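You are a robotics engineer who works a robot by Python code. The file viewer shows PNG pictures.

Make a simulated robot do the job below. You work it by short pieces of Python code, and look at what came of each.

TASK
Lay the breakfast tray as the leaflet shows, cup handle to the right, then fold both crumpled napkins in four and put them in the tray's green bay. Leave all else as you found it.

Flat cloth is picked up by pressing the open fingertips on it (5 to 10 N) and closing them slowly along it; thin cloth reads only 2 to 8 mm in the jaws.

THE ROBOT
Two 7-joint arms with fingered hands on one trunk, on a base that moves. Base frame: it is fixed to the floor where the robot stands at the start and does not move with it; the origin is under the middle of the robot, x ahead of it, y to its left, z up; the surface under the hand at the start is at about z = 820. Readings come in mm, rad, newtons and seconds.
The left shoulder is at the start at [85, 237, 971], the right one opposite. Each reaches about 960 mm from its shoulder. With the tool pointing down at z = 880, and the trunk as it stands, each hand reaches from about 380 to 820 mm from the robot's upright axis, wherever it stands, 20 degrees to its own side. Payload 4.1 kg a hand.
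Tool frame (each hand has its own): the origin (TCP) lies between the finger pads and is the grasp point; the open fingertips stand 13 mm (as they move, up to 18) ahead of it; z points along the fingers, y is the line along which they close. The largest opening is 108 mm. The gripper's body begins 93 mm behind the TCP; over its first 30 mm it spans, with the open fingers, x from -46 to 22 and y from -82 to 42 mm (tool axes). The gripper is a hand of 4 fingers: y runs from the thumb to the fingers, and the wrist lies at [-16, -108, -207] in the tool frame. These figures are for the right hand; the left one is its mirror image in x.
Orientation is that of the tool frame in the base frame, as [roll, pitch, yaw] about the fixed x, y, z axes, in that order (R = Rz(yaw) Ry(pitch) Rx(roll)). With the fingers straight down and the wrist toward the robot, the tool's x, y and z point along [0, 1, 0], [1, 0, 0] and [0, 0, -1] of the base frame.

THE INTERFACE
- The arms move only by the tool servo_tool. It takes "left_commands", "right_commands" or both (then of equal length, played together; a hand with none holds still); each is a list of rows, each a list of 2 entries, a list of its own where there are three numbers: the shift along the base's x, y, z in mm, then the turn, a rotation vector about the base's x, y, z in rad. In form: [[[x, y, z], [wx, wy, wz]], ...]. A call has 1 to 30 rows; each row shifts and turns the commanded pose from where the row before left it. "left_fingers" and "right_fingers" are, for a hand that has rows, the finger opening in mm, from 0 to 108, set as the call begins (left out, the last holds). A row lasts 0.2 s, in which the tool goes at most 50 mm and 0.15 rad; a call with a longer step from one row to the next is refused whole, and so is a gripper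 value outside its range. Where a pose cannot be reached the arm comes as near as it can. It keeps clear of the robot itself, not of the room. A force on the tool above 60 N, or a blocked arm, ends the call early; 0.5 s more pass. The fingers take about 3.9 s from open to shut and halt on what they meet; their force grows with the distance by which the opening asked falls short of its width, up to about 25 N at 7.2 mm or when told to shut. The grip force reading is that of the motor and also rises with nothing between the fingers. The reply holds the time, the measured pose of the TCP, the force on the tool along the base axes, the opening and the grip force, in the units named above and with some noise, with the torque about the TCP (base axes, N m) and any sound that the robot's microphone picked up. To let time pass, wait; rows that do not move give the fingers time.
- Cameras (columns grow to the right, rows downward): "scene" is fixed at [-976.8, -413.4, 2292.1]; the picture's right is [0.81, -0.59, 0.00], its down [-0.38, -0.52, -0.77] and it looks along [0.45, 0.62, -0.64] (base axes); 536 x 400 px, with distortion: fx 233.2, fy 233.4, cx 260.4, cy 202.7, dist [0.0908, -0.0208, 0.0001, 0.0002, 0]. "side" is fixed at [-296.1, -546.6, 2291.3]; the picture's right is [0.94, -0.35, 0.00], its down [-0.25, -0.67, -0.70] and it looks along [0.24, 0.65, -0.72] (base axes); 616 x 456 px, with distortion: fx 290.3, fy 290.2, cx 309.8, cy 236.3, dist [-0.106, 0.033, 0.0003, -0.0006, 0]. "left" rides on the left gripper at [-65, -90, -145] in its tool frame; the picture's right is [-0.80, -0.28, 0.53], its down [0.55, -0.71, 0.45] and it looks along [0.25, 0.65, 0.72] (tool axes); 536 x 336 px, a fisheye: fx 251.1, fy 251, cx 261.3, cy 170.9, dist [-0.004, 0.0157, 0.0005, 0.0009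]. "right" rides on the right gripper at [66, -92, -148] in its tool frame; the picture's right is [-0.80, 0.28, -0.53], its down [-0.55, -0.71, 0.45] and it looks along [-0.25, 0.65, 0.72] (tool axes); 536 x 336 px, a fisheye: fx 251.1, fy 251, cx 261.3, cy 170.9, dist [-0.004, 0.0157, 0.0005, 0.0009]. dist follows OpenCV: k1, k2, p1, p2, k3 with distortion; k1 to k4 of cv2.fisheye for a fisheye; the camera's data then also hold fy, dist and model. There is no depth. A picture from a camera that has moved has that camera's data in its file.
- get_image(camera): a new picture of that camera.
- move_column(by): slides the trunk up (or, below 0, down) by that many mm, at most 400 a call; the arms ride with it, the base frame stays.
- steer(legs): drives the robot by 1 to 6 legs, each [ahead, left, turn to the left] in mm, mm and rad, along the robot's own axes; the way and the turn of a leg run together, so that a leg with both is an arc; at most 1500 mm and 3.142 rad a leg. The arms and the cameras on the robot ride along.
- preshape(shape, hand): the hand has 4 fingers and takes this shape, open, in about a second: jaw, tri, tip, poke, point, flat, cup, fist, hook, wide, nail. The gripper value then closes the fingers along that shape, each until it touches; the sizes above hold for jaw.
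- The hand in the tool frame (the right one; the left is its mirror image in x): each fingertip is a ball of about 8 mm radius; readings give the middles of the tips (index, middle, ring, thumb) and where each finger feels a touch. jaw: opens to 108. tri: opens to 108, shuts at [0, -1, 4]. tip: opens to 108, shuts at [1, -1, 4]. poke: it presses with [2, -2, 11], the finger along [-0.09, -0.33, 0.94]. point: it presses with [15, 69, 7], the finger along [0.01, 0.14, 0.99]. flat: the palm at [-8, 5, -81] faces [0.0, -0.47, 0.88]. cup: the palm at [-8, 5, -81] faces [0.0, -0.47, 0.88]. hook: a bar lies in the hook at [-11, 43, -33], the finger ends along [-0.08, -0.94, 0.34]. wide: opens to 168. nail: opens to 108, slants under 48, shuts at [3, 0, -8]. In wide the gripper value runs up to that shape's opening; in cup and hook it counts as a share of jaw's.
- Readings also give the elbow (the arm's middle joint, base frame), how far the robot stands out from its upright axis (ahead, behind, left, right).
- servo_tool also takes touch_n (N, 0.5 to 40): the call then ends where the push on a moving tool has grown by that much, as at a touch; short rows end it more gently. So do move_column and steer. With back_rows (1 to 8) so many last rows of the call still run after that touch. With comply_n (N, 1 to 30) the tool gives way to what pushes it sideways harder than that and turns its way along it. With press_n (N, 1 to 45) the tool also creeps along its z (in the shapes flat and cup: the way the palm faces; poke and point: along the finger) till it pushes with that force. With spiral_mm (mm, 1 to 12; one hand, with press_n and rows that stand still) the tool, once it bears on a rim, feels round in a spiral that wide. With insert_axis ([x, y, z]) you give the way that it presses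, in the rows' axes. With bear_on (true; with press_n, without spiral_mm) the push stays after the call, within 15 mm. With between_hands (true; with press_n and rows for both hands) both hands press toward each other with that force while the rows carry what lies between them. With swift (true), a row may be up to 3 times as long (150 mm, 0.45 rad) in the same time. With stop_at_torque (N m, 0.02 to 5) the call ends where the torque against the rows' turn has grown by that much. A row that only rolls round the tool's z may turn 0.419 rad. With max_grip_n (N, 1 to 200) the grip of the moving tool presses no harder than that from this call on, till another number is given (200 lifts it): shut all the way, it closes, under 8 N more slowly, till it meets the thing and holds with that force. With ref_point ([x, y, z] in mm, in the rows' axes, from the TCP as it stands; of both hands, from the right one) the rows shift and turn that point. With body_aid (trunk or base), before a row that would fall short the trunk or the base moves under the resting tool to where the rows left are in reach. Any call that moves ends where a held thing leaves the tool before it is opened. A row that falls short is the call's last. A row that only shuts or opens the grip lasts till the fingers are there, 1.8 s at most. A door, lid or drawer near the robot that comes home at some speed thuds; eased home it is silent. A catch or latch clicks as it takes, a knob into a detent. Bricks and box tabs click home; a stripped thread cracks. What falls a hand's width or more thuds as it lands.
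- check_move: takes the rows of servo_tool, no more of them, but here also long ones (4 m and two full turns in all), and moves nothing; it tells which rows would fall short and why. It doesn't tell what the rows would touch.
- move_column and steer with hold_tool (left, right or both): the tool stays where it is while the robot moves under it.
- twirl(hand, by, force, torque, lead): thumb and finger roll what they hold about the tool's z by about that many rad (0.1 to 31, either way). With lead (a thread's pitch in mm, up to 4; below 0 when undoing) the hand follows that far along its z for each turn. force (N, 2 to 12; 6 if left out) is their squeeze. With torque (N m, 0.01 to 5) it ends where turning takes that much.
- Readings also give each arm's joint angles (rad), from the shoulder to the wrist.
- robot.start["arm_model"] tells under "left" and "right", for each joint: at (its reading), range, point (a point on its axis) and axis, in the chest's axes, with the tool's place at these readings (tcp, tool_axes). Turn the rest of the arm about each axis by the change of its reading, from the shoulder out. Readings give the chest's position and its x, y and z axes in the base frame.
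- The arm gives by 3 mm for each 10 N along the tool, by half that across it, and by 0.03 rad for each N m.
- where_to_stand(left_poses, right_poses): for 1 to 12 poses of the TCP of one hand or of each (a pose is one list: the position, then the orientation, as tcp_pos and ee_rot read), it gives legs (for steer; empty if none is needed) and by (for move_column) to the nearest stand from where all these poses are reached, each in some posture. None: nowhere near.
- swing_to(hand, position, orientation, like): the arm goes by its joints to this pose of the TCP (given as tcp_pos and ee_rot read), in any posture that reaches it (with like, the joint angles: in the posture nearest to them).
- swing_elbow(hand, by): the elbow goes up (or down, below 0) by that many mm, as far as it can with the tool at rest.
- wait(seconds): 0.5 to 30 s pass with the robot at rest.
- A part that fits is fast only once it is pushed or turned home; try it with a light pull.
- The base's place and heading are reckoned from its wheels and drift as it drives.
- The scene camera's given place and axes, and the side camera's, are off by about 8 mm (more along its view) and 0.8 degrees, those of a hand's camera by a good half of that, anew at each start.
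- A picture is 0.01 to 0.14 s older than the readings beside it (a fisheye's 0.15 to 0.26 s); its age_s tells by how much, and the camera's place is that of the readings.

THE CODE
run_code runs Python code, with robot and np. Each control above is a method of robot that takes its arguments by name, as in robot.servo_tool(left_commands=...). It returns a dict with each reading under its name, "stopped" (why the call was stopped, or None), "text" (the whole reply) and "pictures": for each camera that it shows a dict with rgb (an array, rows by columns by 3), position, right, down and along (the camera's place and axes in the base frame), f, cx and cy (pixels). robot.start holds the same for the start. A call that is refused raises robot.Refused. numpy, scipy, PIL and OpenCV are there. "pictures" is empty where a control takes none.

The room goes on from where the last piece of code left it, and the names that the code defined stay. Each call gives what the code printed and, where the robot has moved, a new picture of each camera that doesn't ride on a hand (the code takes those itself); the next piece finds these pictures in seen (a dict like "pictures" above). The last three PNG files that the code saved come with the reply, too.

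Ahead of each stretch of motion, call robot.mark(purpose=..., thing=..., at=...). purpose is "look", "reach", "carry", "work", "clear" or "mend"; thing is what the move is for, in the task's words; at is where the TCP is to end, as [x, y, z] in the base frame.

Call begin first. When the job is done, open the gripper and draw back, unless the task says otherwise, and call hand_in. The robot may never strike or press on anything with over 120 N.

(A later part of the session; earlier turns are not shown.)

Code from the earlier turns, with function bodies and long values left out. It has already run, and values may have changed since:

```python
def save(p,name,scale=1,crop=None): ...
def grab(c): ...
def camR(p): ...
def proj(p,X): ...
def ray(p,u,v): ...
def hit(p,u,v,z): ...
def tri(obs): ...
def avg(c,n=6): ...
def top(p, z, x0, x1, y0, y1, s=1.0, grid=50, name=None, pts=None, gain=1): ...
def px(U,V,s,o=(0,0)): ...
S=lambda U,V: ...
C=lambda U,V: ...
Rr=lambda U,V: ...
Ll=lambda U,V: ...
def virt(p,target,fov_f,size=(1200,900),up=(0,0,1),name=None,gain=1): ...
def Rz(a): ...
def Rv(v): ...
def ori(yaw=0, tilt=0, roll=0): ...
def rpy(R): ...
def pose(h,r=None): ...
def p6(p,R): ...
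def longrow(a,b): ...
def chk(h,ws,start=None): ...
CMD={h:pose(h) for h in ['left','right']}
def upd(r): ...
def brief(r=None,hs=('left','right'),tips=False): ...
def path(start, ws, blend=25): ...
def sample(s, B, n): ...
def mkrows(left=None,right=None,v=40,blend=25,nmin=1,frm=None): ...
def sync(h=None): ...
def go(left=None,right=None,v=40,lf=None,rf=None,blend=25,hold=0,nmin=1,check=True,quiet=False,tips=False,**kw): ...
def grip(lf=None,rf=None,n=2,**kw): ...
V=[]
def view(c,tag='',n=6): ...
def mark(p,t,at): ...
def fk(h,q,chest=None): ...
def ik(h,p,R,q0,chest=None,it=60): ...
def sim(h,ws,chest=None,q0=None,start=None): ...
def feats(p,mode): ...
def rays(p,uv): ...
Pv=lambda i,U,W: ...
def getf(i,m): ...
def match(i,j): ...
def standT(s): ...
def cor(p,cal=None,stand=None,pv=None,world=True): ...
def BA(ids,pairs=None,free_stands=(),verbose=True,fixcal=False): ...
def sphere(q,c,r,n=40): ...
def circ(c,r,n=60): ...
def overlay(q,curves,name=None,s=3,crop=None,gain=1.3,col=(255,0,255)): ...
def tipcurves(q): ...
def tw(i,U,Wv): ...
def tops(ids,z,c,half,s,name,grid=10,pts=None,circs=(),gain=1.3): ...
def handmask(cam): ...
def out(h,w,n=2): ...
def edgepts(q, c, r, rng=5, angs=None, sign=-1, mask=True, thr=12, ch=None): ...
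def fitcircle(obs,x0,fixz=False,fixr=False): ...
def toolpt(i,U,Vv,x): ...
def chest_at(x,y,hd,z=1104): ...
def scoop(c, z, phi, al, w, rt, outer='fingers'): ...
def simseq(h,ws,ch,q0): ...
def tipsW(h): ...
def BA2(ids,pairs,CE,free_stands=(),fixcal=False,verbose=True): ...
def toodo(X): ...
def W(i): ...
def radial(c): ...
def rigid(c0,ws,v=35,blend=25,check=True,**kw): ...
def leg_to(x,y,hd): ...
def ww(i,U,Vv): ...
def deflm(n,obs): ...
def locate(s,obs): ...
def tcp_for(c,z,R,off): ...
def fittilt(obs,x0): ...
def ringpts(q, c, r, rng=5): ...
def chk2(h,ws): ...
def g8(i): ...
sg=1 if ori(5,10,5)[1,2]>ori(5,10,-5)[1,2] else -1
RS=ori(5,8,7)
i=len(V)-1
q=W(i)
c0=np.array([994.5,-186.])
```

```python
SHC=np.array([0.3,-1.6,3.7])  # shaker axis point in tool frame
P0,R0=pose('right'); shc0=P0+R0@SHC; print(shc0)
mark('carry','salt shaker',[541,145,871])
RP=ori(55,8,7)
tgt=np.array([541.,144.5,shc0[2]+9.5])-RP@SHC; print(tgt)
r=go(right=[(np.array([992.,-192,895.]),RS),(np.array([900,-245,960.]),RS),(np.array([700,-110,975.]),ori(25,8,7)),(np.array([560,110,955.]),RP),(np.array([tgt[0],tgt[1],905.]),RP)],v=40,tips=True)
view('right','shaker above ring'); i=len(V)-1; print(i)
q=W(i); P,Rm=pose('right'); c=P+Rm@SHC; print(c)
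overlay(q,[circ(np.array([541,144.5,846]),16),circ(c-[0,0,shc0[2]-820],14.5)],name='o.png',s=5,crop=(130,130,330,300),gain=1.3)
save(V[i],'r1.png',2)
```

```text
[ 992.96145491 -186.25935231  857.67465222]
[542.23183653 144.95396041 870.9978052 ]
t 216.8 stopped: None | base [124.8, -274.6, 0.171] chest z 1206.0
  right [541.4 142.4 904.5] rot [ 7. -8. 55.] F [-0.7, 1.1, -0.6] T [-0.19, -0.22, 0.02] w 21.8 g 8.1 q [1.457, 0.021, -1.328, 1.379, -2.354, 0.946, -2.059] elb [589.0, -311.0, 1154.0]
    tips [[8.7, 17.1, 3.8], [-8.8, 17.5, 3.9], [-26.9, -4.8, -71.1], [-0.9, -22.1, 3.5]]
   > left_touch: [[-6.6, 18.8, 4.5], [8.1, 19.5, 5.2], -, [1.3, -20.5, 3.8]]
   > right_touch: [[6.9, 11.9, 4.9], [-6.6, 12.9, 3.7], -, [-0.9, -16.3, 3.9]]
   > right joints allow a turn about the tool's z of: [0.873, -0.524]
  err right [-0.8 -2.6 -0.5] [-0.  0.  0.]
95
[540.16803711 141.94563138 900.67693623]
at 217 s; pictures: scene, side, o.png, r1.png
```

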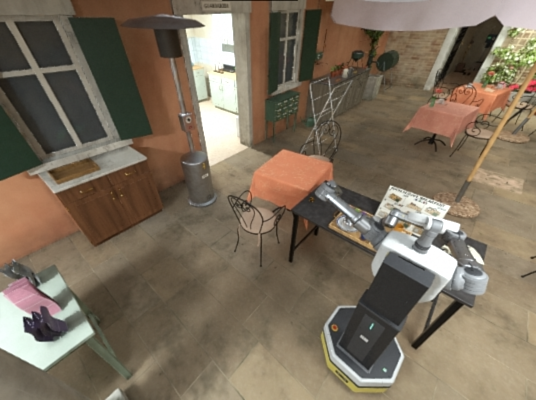

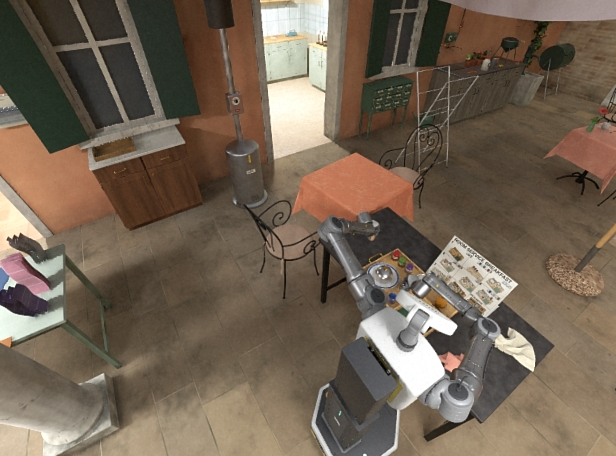

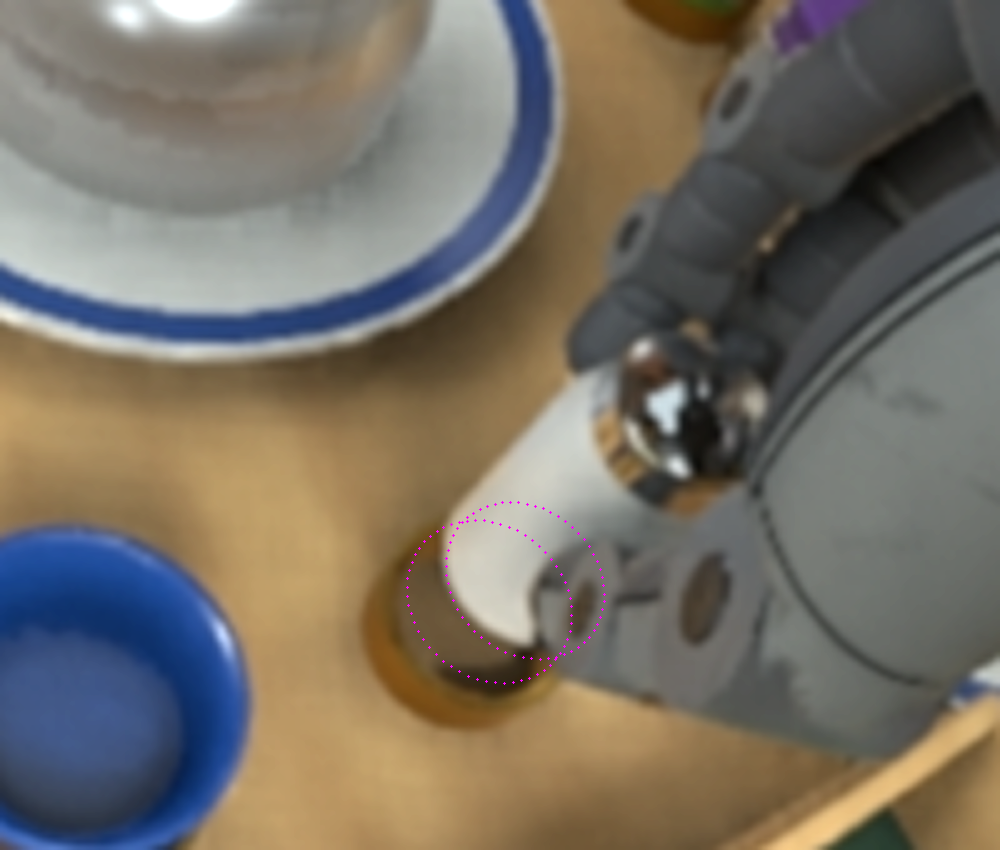

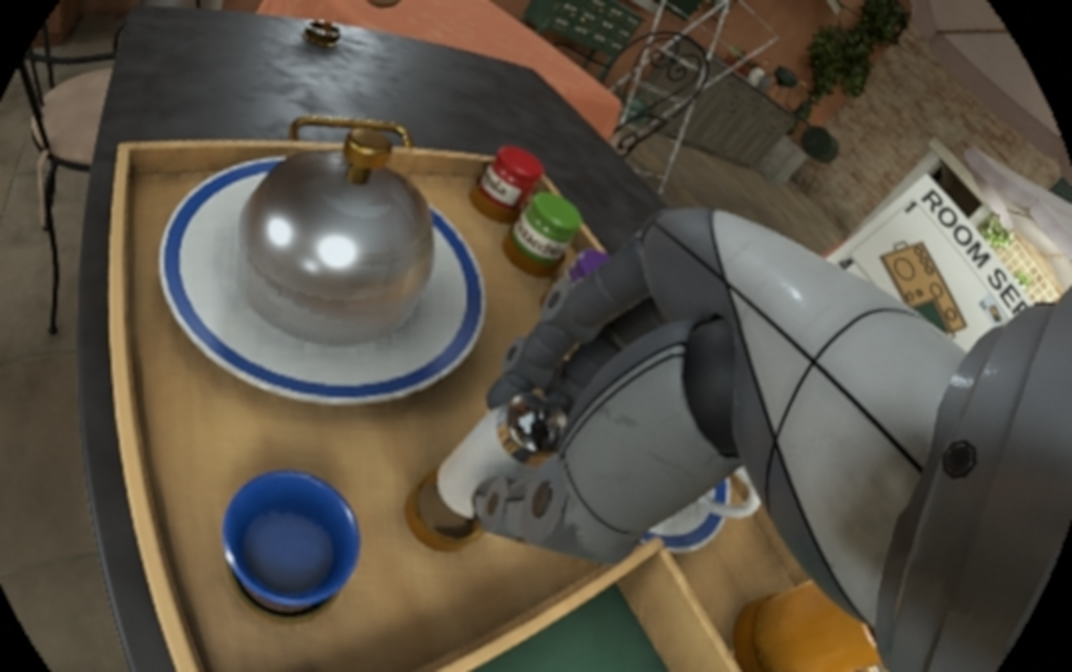

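```python
q=W(95)
def cfit(P,r=None):
    from scipy.optimize import least_squares
    P=np.array(P)[:,:2]
    if r is None:
        s=least_squares(lambda x:np.linalg.norm(P-x[:2],axis=1)-x[2],[*P.mean(0),20]); return np.round(s.x,1),np.round(s.fun,1)
    s=least_squares(lambda x:np.linalg.norm(P-x[:2],axis=1)-r,cfit(P)[0][:2]); return np.round(s.x,1),np.round(s.fun,1)
o=(130,130)
ring=[hit(q,*px(u,v,5,o),846) for u,v in [(399,605),(408,640),(430,670),(470,691),(510,693),(545,668),(405,572),(425,545)]]
print('ring',cfit(ring))
foot=[hit(q,*px(u,v,5,o),863) for u,v in [(442,550),(446,580),(462,607),(490,632),(522,643),(452,518)]]
print('foot',cfit(foot),cfit(foot,14.5))
rim=[hit(q,*px(u,v,2),878) for u,v in [(224,530),(240,485),(280,471),(325,482),(355,520),(358,555),(335,594),(290,609),(245,580)]]
print('egg cup rim',cfit(rim))
save(V[95],'r1.png',10,(190,220,260,285))
```

```text
ring (array([538.4, 142.4,  15.6]), array([-0.2, -0.1,  0.1, -0. ,  0.2, -0.2, -0.1,  0.2]))
foot (array([539.9, 144.4,  14.3]), array([-0. ,  0.1, -0.1,  0. ,  0. , -0. ])) (array([540.2, 144.5]), array([-0. ,  0.1, -0. ,  0. , -0.1, -0.1]))
egg cup rim (array([462. , 126.7,  23.5]), array([-0.6,  1. , -0. ,  0.1, -0.4, -0.4,  0.2,  1.3, -1.1]))
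at 217 s; pictures: r1.png
```

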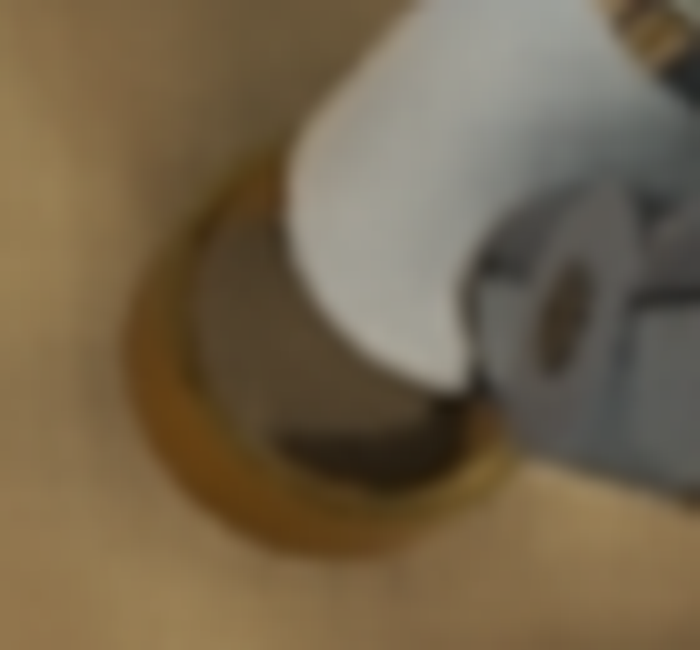

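```python
Pc=CMD['right'][0].copy()
r=go(right=[(Pc+[-0.8,-1.5,-15],RP)],v=6)
view('right','shaker at rim'); i=len(V)-1; print(i)
q=W(i); P,Rm=pose('right'); c=P+Rm@SHC; print(c)
overlay(q,[circ(np.array([539,142.6,845]),15.8)],name='o.png',s=10,crop=(190,210,260,275),gain=1.5)
```

```text
t 218.3 stopped: None | base [124.8, -274.6, 0.171] chest z 1206.1
  right [540.1 141.3 889.4] rot [ 7. -8. 55.] F [-0.3, 0.2, -0.8] T [0.07, -0.15, -0.02] w 21.8 g 7.7 q [1.438, 0.014, -1.346, 1.372, -2.379, 0.93, -2.047] elb [587.0, -311.0, 1145.0]
   > left_touch: [[-7.4, 18.0, 4.9], [7.8, 19.5, 4.6], -, [1.5, -19.8, 4.2]]
   > right_touch: [[7.1, 12.4, 3.8], [-7.1, 12.9, 4.4], -, [-1.0, -16.4, 3.7]]
   > right joints allow a turn about the tool's z of: [0.873, -0.524]
  err right [-1.3 -2.2 -0.6] [-0.  0.  0.]
96
[538.86803711 140.84563138 885.57693623]
at 218 s; pictures: scene, side, o.png
```

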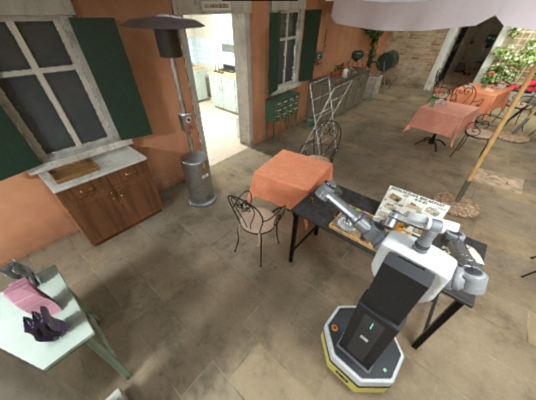

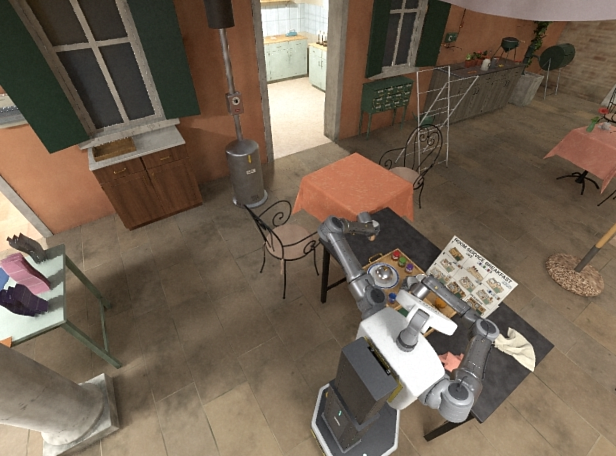

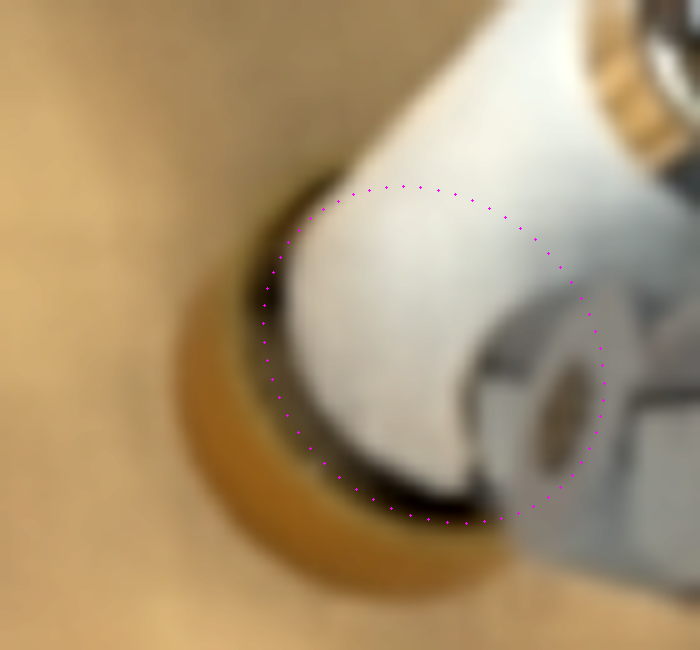

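```python
Pc=CMD['right'][0].copy(); Pc[2]=870.5
r=go(right=[(Pc,RP)],v=5,touch_n=12,hold=2,tips=True)
view('right','shaker down'); i=len(V)-1; print(i)
save(V[i],'r1.png',4,(130,130,330,300))
```

```text
t 220.4 stopped: None | base [124.8, -274.6, 0.171] chest z 1206.1
  right [540.5 141.4 871.5] rot [ 7.  -8.1 55. ] F [-1.0, 0.6, 2.5] T [0.11, -0.3, 0.08] w 22.8 g 8.0 q [1.415, 0.003, -1.368, 1.351, -2.403, 0.906, -2.04] elb [584.0, -310.0, 1135.0]
    tips [[10.0, 16.2, 3.4], [-8.8, 17.5, 3.9], [-26.9, -4.8, -71.1], [-0.9, -22.1, 3.5]]
   > left_mean force: [-0.3, 1.91, 0.31]
   > left_touch: [[-5.6, 17.1, 5.0], [7.8, 18.8, 5.2], -, [0.9, -20.0, 4.0]]
   > right_mean force: [-1.01, 0.51, 2.64]
   > right_touch: [[8.1, 12.0, 3.4], [-6.6, 11.5, 3.7], -, [-0.9, -16.1, 4.1]]
   > right joints allow a turn about the tool's z of: [0.873, -0.524]
  err right [-0.9 -2.1  1. ] [ 0.002 -0.001 -0.   ]
97
at 220 s; pictures: scene, side, r1.png
```

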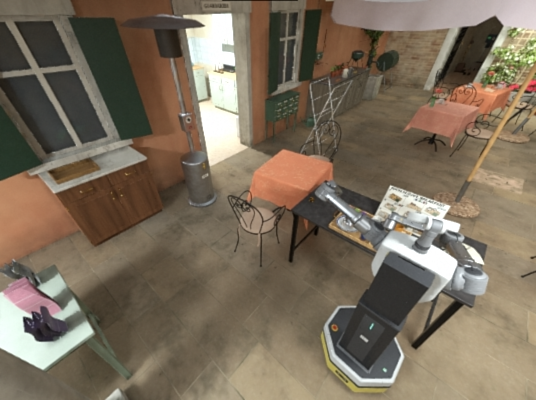

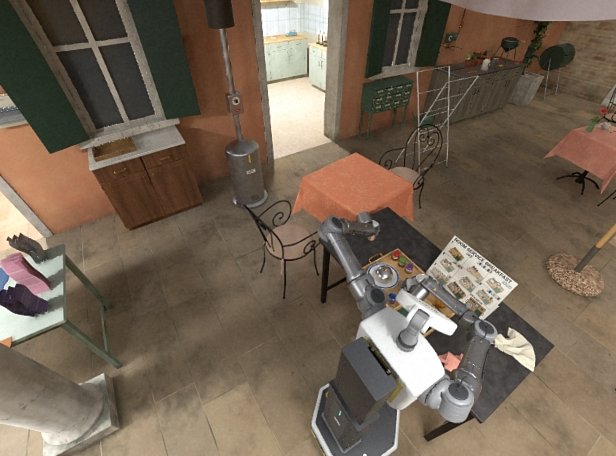

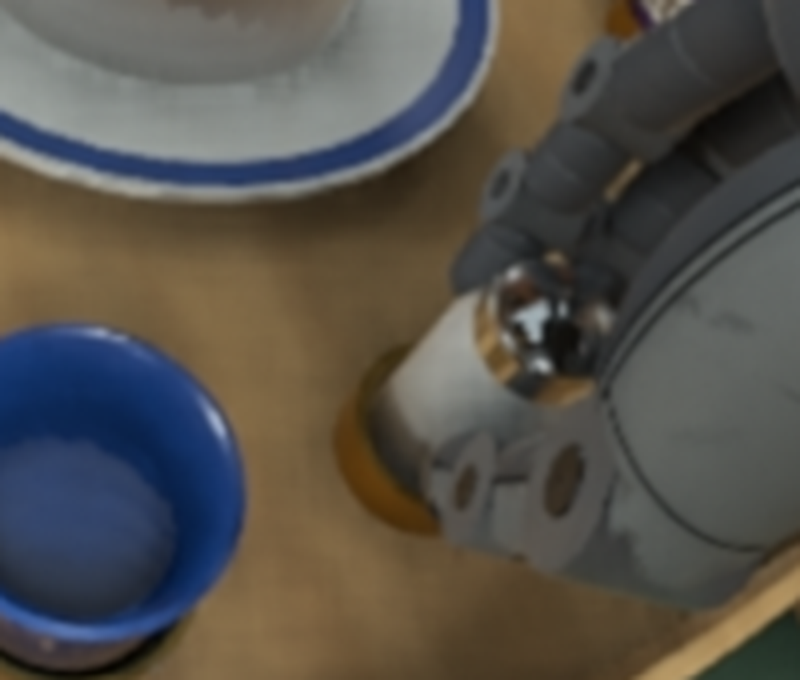

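```python
for dz in (80,130,180):
    for yw in (-20,10,30,50):
        print(dz,yw,chk2('left',[(np.array([470,300,965.-dz+40]),ori(yw)),(np.array([462,127,950.-dz]),ori(yw)),(np.array([462,127,885.-dz]),ori(yw))])[:150])
```

```text
80 -20 every row is in reach
80 10 left hand would fall short: row 2 (row 2: joint 3, 4 at its end (1 is at the shoulder); short by 8.0 mm and 0.0 rad; another posture of the arm reache
80 30 left hand would fall short: row 2, 3 (row 2: joint 3, 4 at its end (1 is at the shoulder); short by 79.0 mm and 0.0 rad; another posture of the arm re
80 50 left hand would fall short: row 2, 3 (row 2: the arm would meet the other arm; short by 47.0 mm and 0.0 rad; the last pose is in reach with the trunk 
130 -20 every row is in reach
130 10 every row is in reach
130 30 every row is in reach
130 50 left hand would fall short: row 2, 3 (row 2: joint 3, 4 at its end (1 is at the shoulder); short by 35.0 mm and 0.0 rad; another posture of the arm re
180 -20 every row is in reach
180 10 every row is in reach
180 30 every row is in reach
180 50 every row is in reach
at 220 s; pictures: scene, side
```

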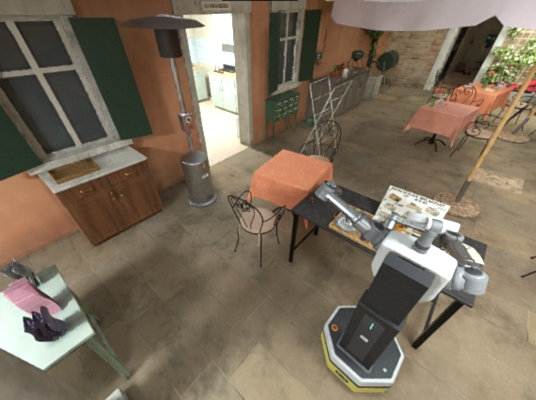

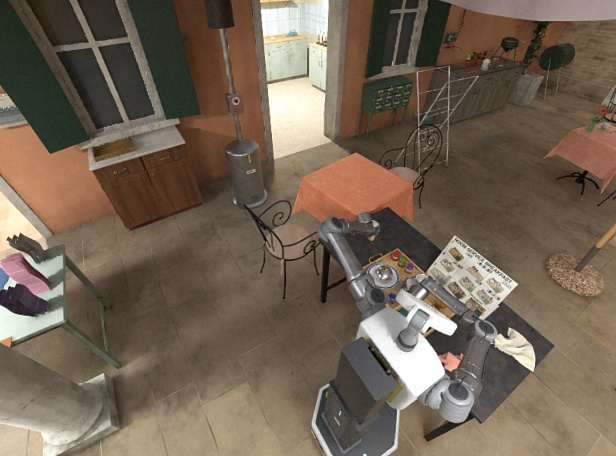

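```python
mark('clear','salt shaker',[540,141,1001])
r=out('right',48,2)
r=robot.move_column(by=130); upd(r); brief(r)
sync('left'); sync('right')
mark('carry','egg',[462,127,890])
RE=ori(-22)
r=go(left=[(np.array([490,330,1020.]),ori(0)),(np.array([464,140,965.]),RE),(np.array([462,127,930.]),RE)],
     right=[(np.array([570,-20,1005.]),ori(50,6,4)),(np.array([585,-120,1000.]),ori(45,4,0))],v=35,tips=True)
view('left','egg above cup'); iL=len(V)-1
view('right','egg above cup'); iR=len(V)-1; print(iL,iR)
save(V[iL],'l1.png',2.5); save(V[iR],'r1.png',2.5)
```

```text
t 224.4 stopped: None | base [124.8, -274.6, 0.171] chest z 1335.8
  left [ 520.9  520.6 1094.3] rot [ 0.1  0.2 24.8] F [-0.8, 1.5, 2.5] T [-0.21, 0.13, -0.11] w 33.8 g 4.4 q [1.419, 1.88, -1.957, 1.724, 1.443, -0.412, 0.553] elb [137.0, 340.0, 1452.0]
  right [541.  141.5 999.7] rot [ 7. -8. 55.] F [-0.5, 2.3, -1.2] T [-0.18, -0.17, 0.0] w 48.3 g 0.0 q [1.405, 0.002, -1.361, 1.353, -2.409, 0.911, -2.047] elb [584.0, -311.0, 1262.0]
   > left_touch: [[-6.2, 17.6, 5.7], [8.1, 19.2, 5.4], -, [1.0, -20.1, 3.8]]
t 228.6 stopped: None | base [124.8, -274.6, 0.171] chest z 1335.4
  left [461.9 124.1 931.1] rot [  0.   -0.  -21.9] F [-0.6, 2.2, 1.3] T [-0.24, 0.11, -0.12] w 33.9 g 4.0 q [0.922, 1.618, -1.972, 2.253, -0.428, -0.389, 1.717] elb [198.0, 356.0, 1370.0]
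    tips [[-9.1, 23.6, 4.0], [9.2, 25.4, 3.9], [26.8, -6.0, -68.2], [1.9, -26.5, 3.0]]
  right [ 584.6 -120.1 1000.2] rot [ 0.2 -4.1 45.1] F [-0.8, 0.0, 0.5] T [0.0, -0.21, 0.05] w 48.3 g 0.0 q [1.337, 0.562, -1.44, 2.042, -2.498, 1.185, -1.815] elb [635.0, -516.0, 1293.0]
    tips [[10.1, 32.1, 4.3], [-10.7, 32.2, 3.9], [-26.9, -8.5, -59.9], [-2.8, -33.1, 2.9]]
   > left_touch: [[-6.8, 17.9, 5.6], [8.7, 19.0, 4.8], -, [0.8, -20.0, 3.6]]
   > left joints allow a turn about the tool's z of: [5.411, -1.92]
   > right joints allow a turn about the tool's z of: [6.109, -0.698]
  err left [-0.1 -2.9  1.1] [-0.    -0.     0.002]
  err right [-0.4 -0.1  0.2] [0.004 0.002 0.002]
98 99
at 229 s; pictures: scene, side, l1.png, r1.png
```

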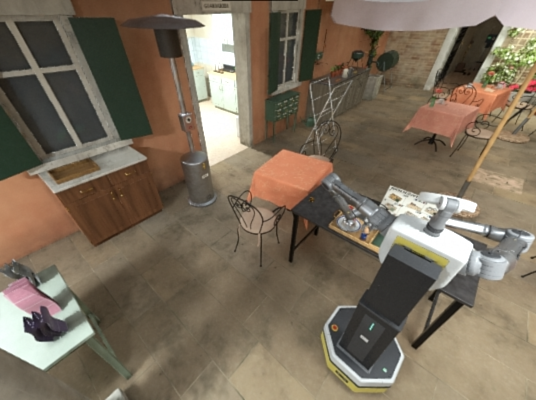

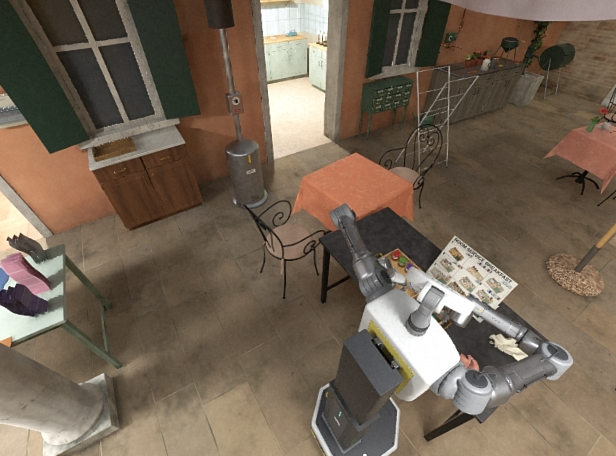

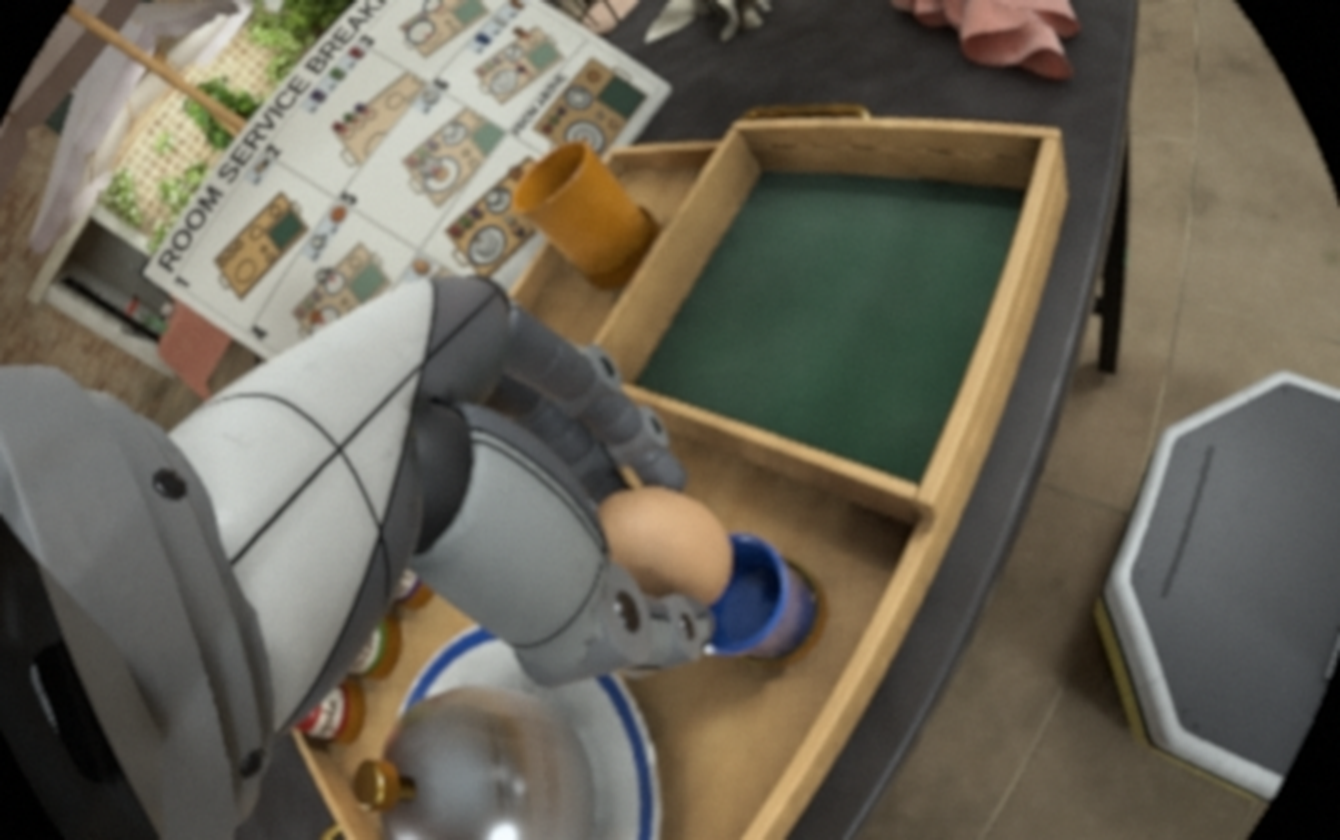

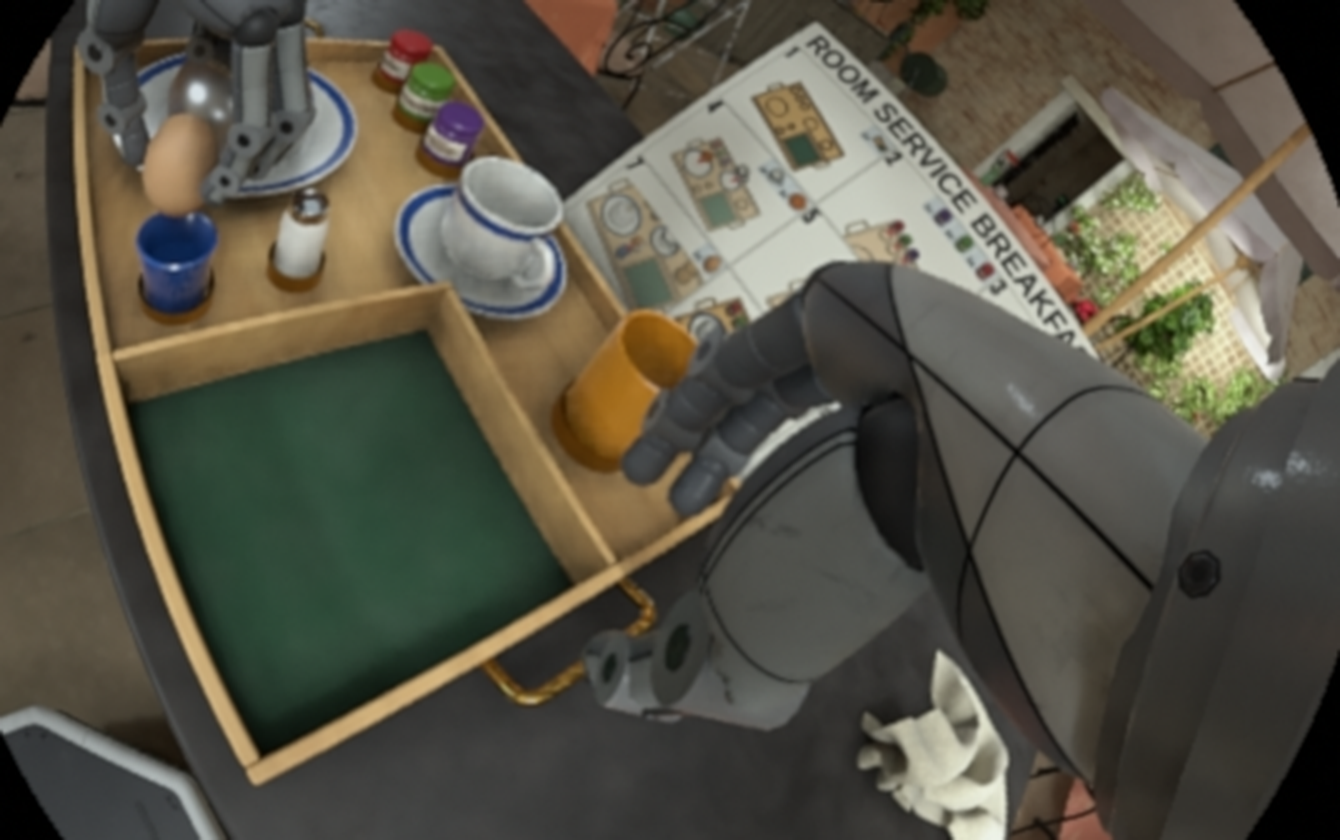

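```python
qL,qR=W(98),W(99)
eg=tri([(qL,*px(666,550,2.5)),(qR,*px(180,163,2.5))]); print('egg',eg)
rimL=[hit(qL,*px(u,v,2.5),878) for u,v in [(735,534),(760,541),(778,562),(786,592),(778,628),(757,650),(730,657),(708,652)]]
print('rim L',cfit(rimL),cfit(rimL,23.5))
rimR=[hit(qR,*px(u,v,2.5),878) for u,v in [(137,240),(146,221),(205,214),(217,233),(208,256),(180,267),(150,262)]]
print('rim R',cfit(rimR),cfit(rimR,23.5))
overlay(qL,[circ(np.array([462,126.7,878]),23.5)],name='o.png',s=8,crop=(230,180,340,280))
overlay(qR,[circ(np.array([462,126.7,878]),23.5)],name='o2.png',s=8,crop=(30,30,140,140))
```

```text
egg (array([460.97934426, 123.48097541, 927.04890796]), [array([-2.5, -0.5]), array([-1.2,  1.2])])
rim L (array([458.1, 125.9,  23.5]), array([ 0.8,  0. , -1. , -0.6,  0.7,  1. , -0. , -1. ])) (array([458.1, 125.9]), array([ 0.9,  0.1, -1. , -0.6,  0.7,  1. ,  0. , -0.9]))
rim R (array([462.9, 124.2,  23.2]), array([ 0.1, -0.3,  0.3, -0.3,  0.2, -0.4,  0.4])) (array([462.9, 124.3]), array([-0.3, -0.7, -0.1, -0.6, -0. , -0.6,  0.1]))
at 229 s; pictures: o.png, o2.png
```

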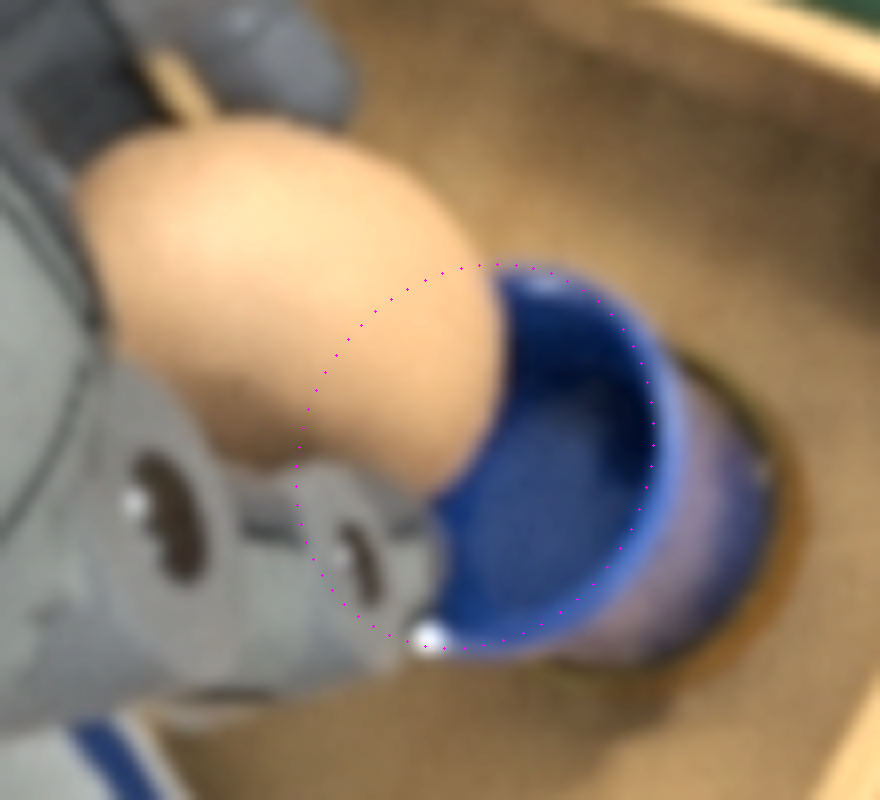

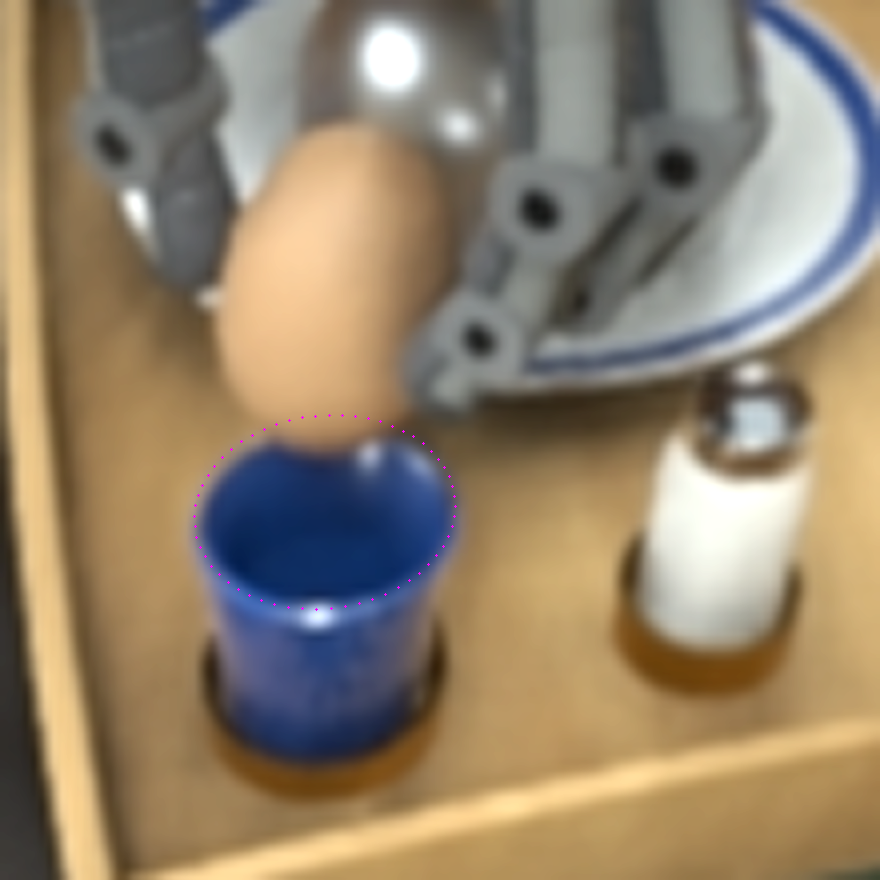

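```python
r=go(left=[(np.array([461.6,129.2,912.]),RE),(np.array([461.6,129.2,889.5]),RE)],v=6,touch_n=10,hold=2,tips=True)
view('left','egg in cup'); iL=len(V)-1
view('right','egg in cup'); iR=len(V)-1; print(iL,iR)
save(V[iL],'l1.png',6,(220,170,350,280)); save(V[iR],'r1.png',7,(30,30,140,140))
```

```text
t 231.4 stopped: None | base [124.8, -274.6, 0.171] chest z 1335.4
  left [462.1 126.6 891.3] rot [  0.1  -0.  -21.9] F [-1.2, 2.2, 1.4] T [-0.24, -0.02, -0.07] w 33.1 g 4.2 q [0.791, 1.541, -1.881, 2.149, -0.529, -0.382, 1.796] elb [206.9, 356.0, 1337.0]
    tips [[-9.1, 23.6, 4.0], [9.2, 25.4, 3.9], [26.8, -6.0, -68.2], [1.9, -26.5, 3.0]]
   > left_mean force: [-1.05, 2.1, 1.32]
   > left_touch: [[-6.6, 18.0, 5.4], [8.1, 19.0, 5.4], -, [1.1, -19.7, 3.0]]
   > right_mean force: [-0.76, 0.02, 0.5]
   > left joints allow a turn about the tool's z of: [5.236, -2.094]
  err left [ 0.5 -2.6  1.8] [ 0.002 -0.001  0.002]
100 101
at 231 s; pictures: scene, side, l1.png, r1.png
```

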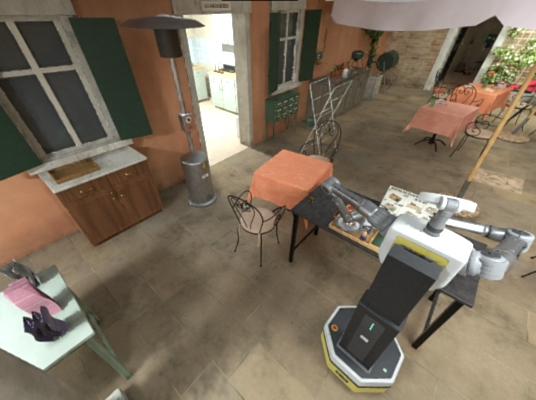

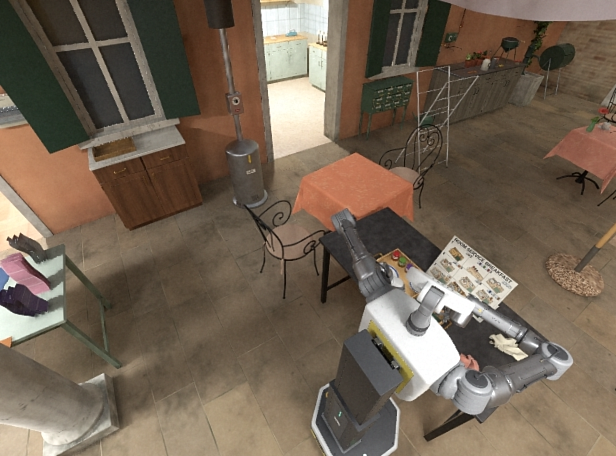

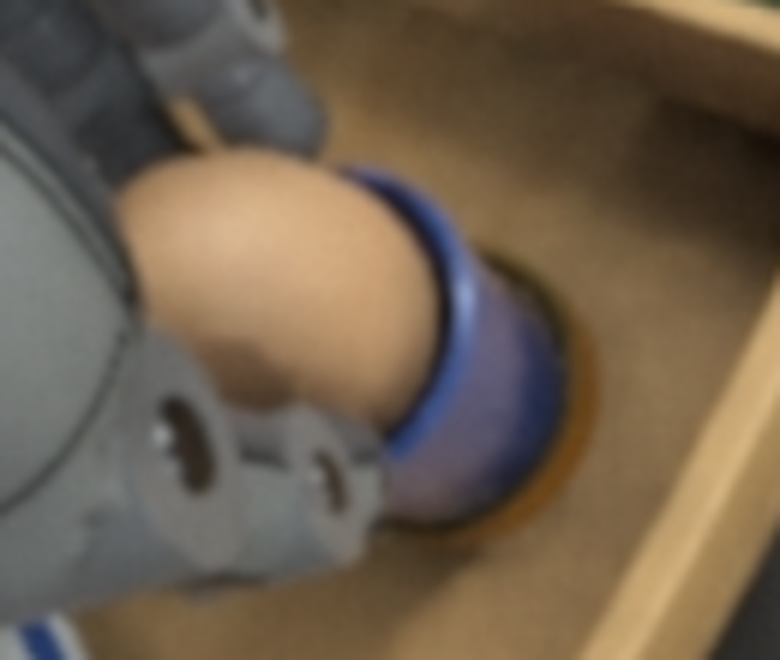

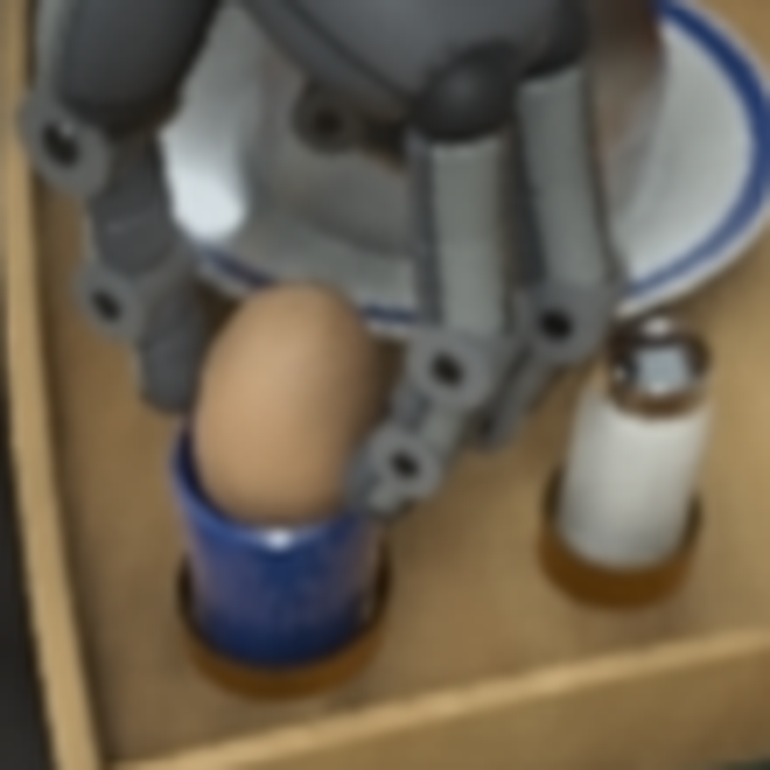

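```python
r=go(left=[(np.array([461.4,129.2,886.8]),RE)],v=3,hold=1)
mark('clear','egg',[462,127,950])
r=out('left',56,2)
view('left','egg released'); iL=len(V)-1
view('right','egg released'); iR=len(V)-1; print(iL,iR)
save(V[iL],'l1.png',6,(220,170,350,280)); save(V[iR],'r1.png',7,(30,30,140,140))
```

```text
t 232.5 stopped: None | base [124.8, -274.6, 0.171] chest z 1335.4
  left [461.5 126.4 888.5] rot [  0.   -0.  -21.9] F [-0.3, 0.8, 3.5] T [0.24, 0.22, 0.01] w 33.1 g 4.1 q [0.782, 1.536, -1.876, 2.142, -0.534, -0.382, 1.801] elb [207.0, 356.0, 1335.0]
   > left_touch: [[-6.9, 17.7, 5.1], [7.6, 19.8, 5.0], -, [1.1, -19.6, 3.8]]
   > left joints allow a turn about the tool's z of: [5.236, -2.094]
  err left [ 0.1 -2.8  1.7] [-0.    -0.     0.002]
102 103
at 234 s; pictures: scene, side, l1.png, r1.png
```

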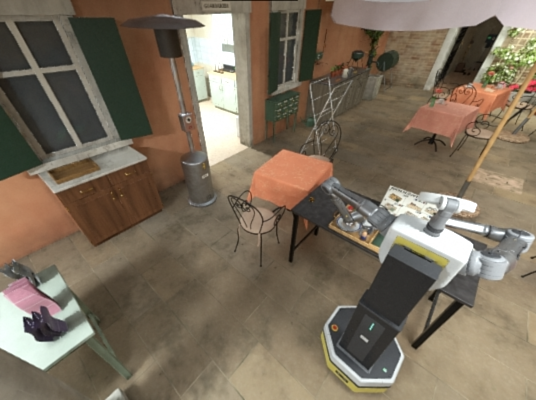

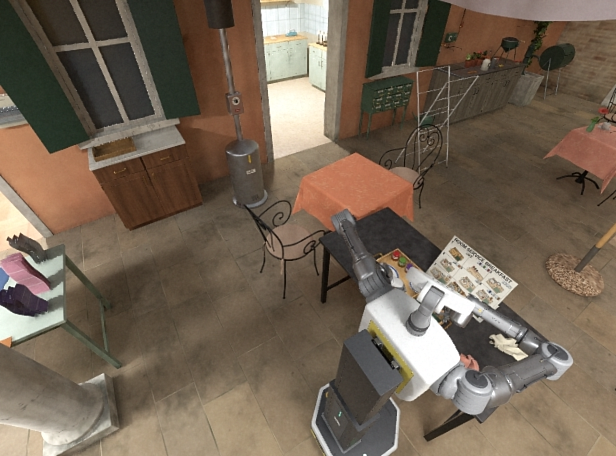

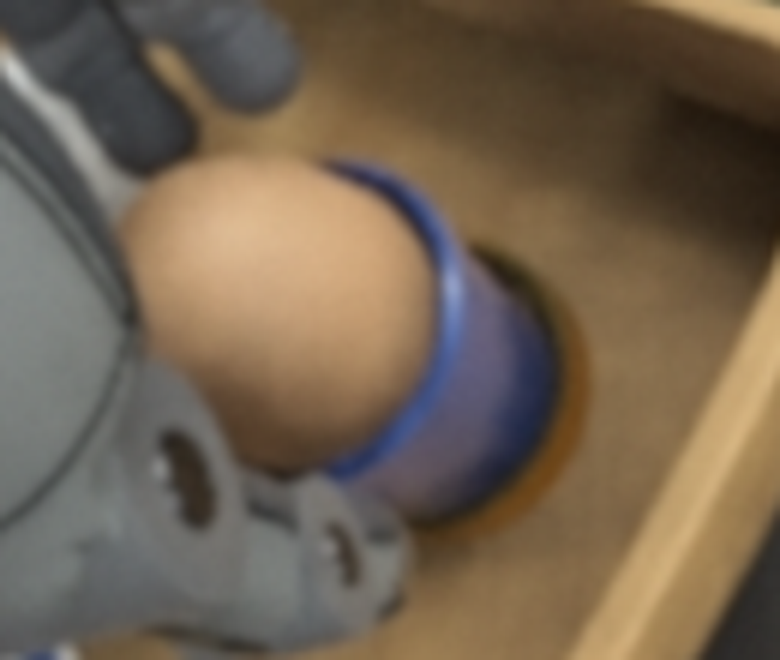

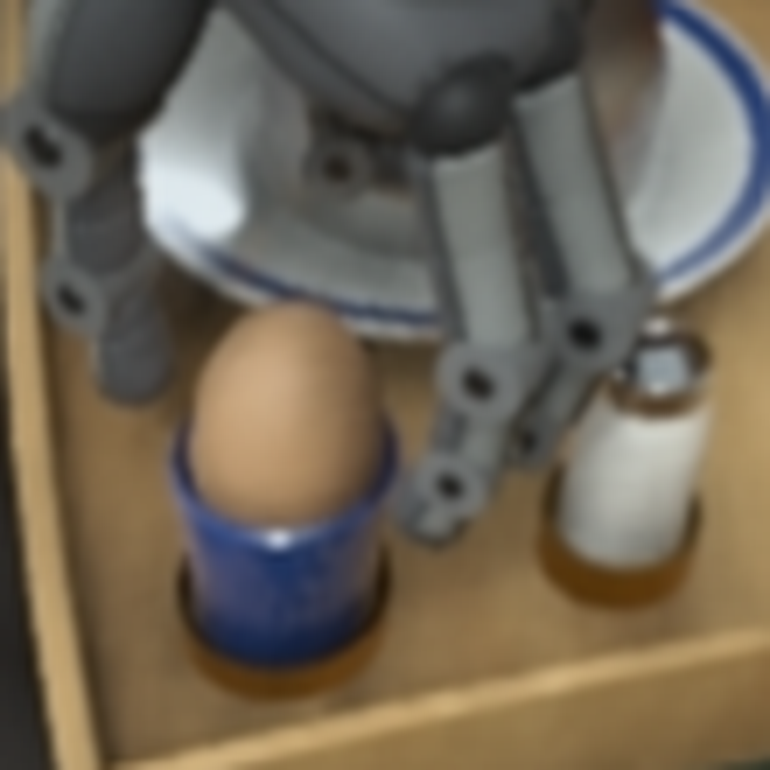

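```python
r=go(left=[(np.array([461.4,129.2,945.]),RE)],v=25)
mark('reach','pink napkin',[600,-140,985])
r=go(left=[(np.array([490,90,975.]),RE),(np.array([600,-130,985.]),ori(-25))],right=[(np.array([690,-480,985.]),ori(40))],v=40)
view('left','pink'); iL=len(V)-1
view('right','pink'); iR=len(V)-1; print(iL,iR)
save(V[iL],'l1.png',2.5); save(V[iR],'r1.png',2.5)
```

```text
t 235.7 stopped: None | base [124.8, -274.6, 0.171] chest z 1336.7
  left [461.5 126.5 947.1] rot [  0.1  -0.  -21.9] F [-0.1, 0.7, 3.1] T [0.07, 0.24, -0.13] w 55.4 g 0.1 q [0.974, 1.653, -2.007, 2.281, -0.394, -0.377, 1.691] elb [192.0, 355.0, 1385.0]
   > left joints allow a turn about the tool's z of: [5.411, -0.873]
  err left [ 0.1 -2.7  2.1] [ 0.002 -0.001  0.002]
t 239.2 stopped: None | base [124.8, -274.6, 0.171] chest z 1334.8
  left [ 599.9 -132.4  986.9] rot [ -0.    0.1 -24.7] F [0.4, 2.3, 1.5] T [-0.28, 0.11, -0.04] w 55.4 g 0.0 q [1.396, 0.908, -1.979, 2.323, 0.244, -0.948, 1.682] elb [460.0, 230.0, 1343.0]
  right [ 688.9 -481.1  984.4] rot [ 0.  0. 40.] F [-3.1, 0.9, -1.9] T [-0.15, -0.51, -0.1] w 48.3 g 0.1 q [1.344, 1.447, -1.813, 1.99, -2.096, 0.386, -2.485] elb [490.0, -790.0, 1404.0]
   > left joints allow a turn about the tool's z of: [4.189, -1.571]
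   > right joints allow a turn about the tool's z of: [6.109, 0.0]
  err left [-0.1 -2.4  1.9] [0.001 0.001 0.006]
  err right [-1.1 -1.1 -0.6] [-0.  0.  0.]
104 105
at 239 s; pictures: scene, side, l1.png, r1.png
```

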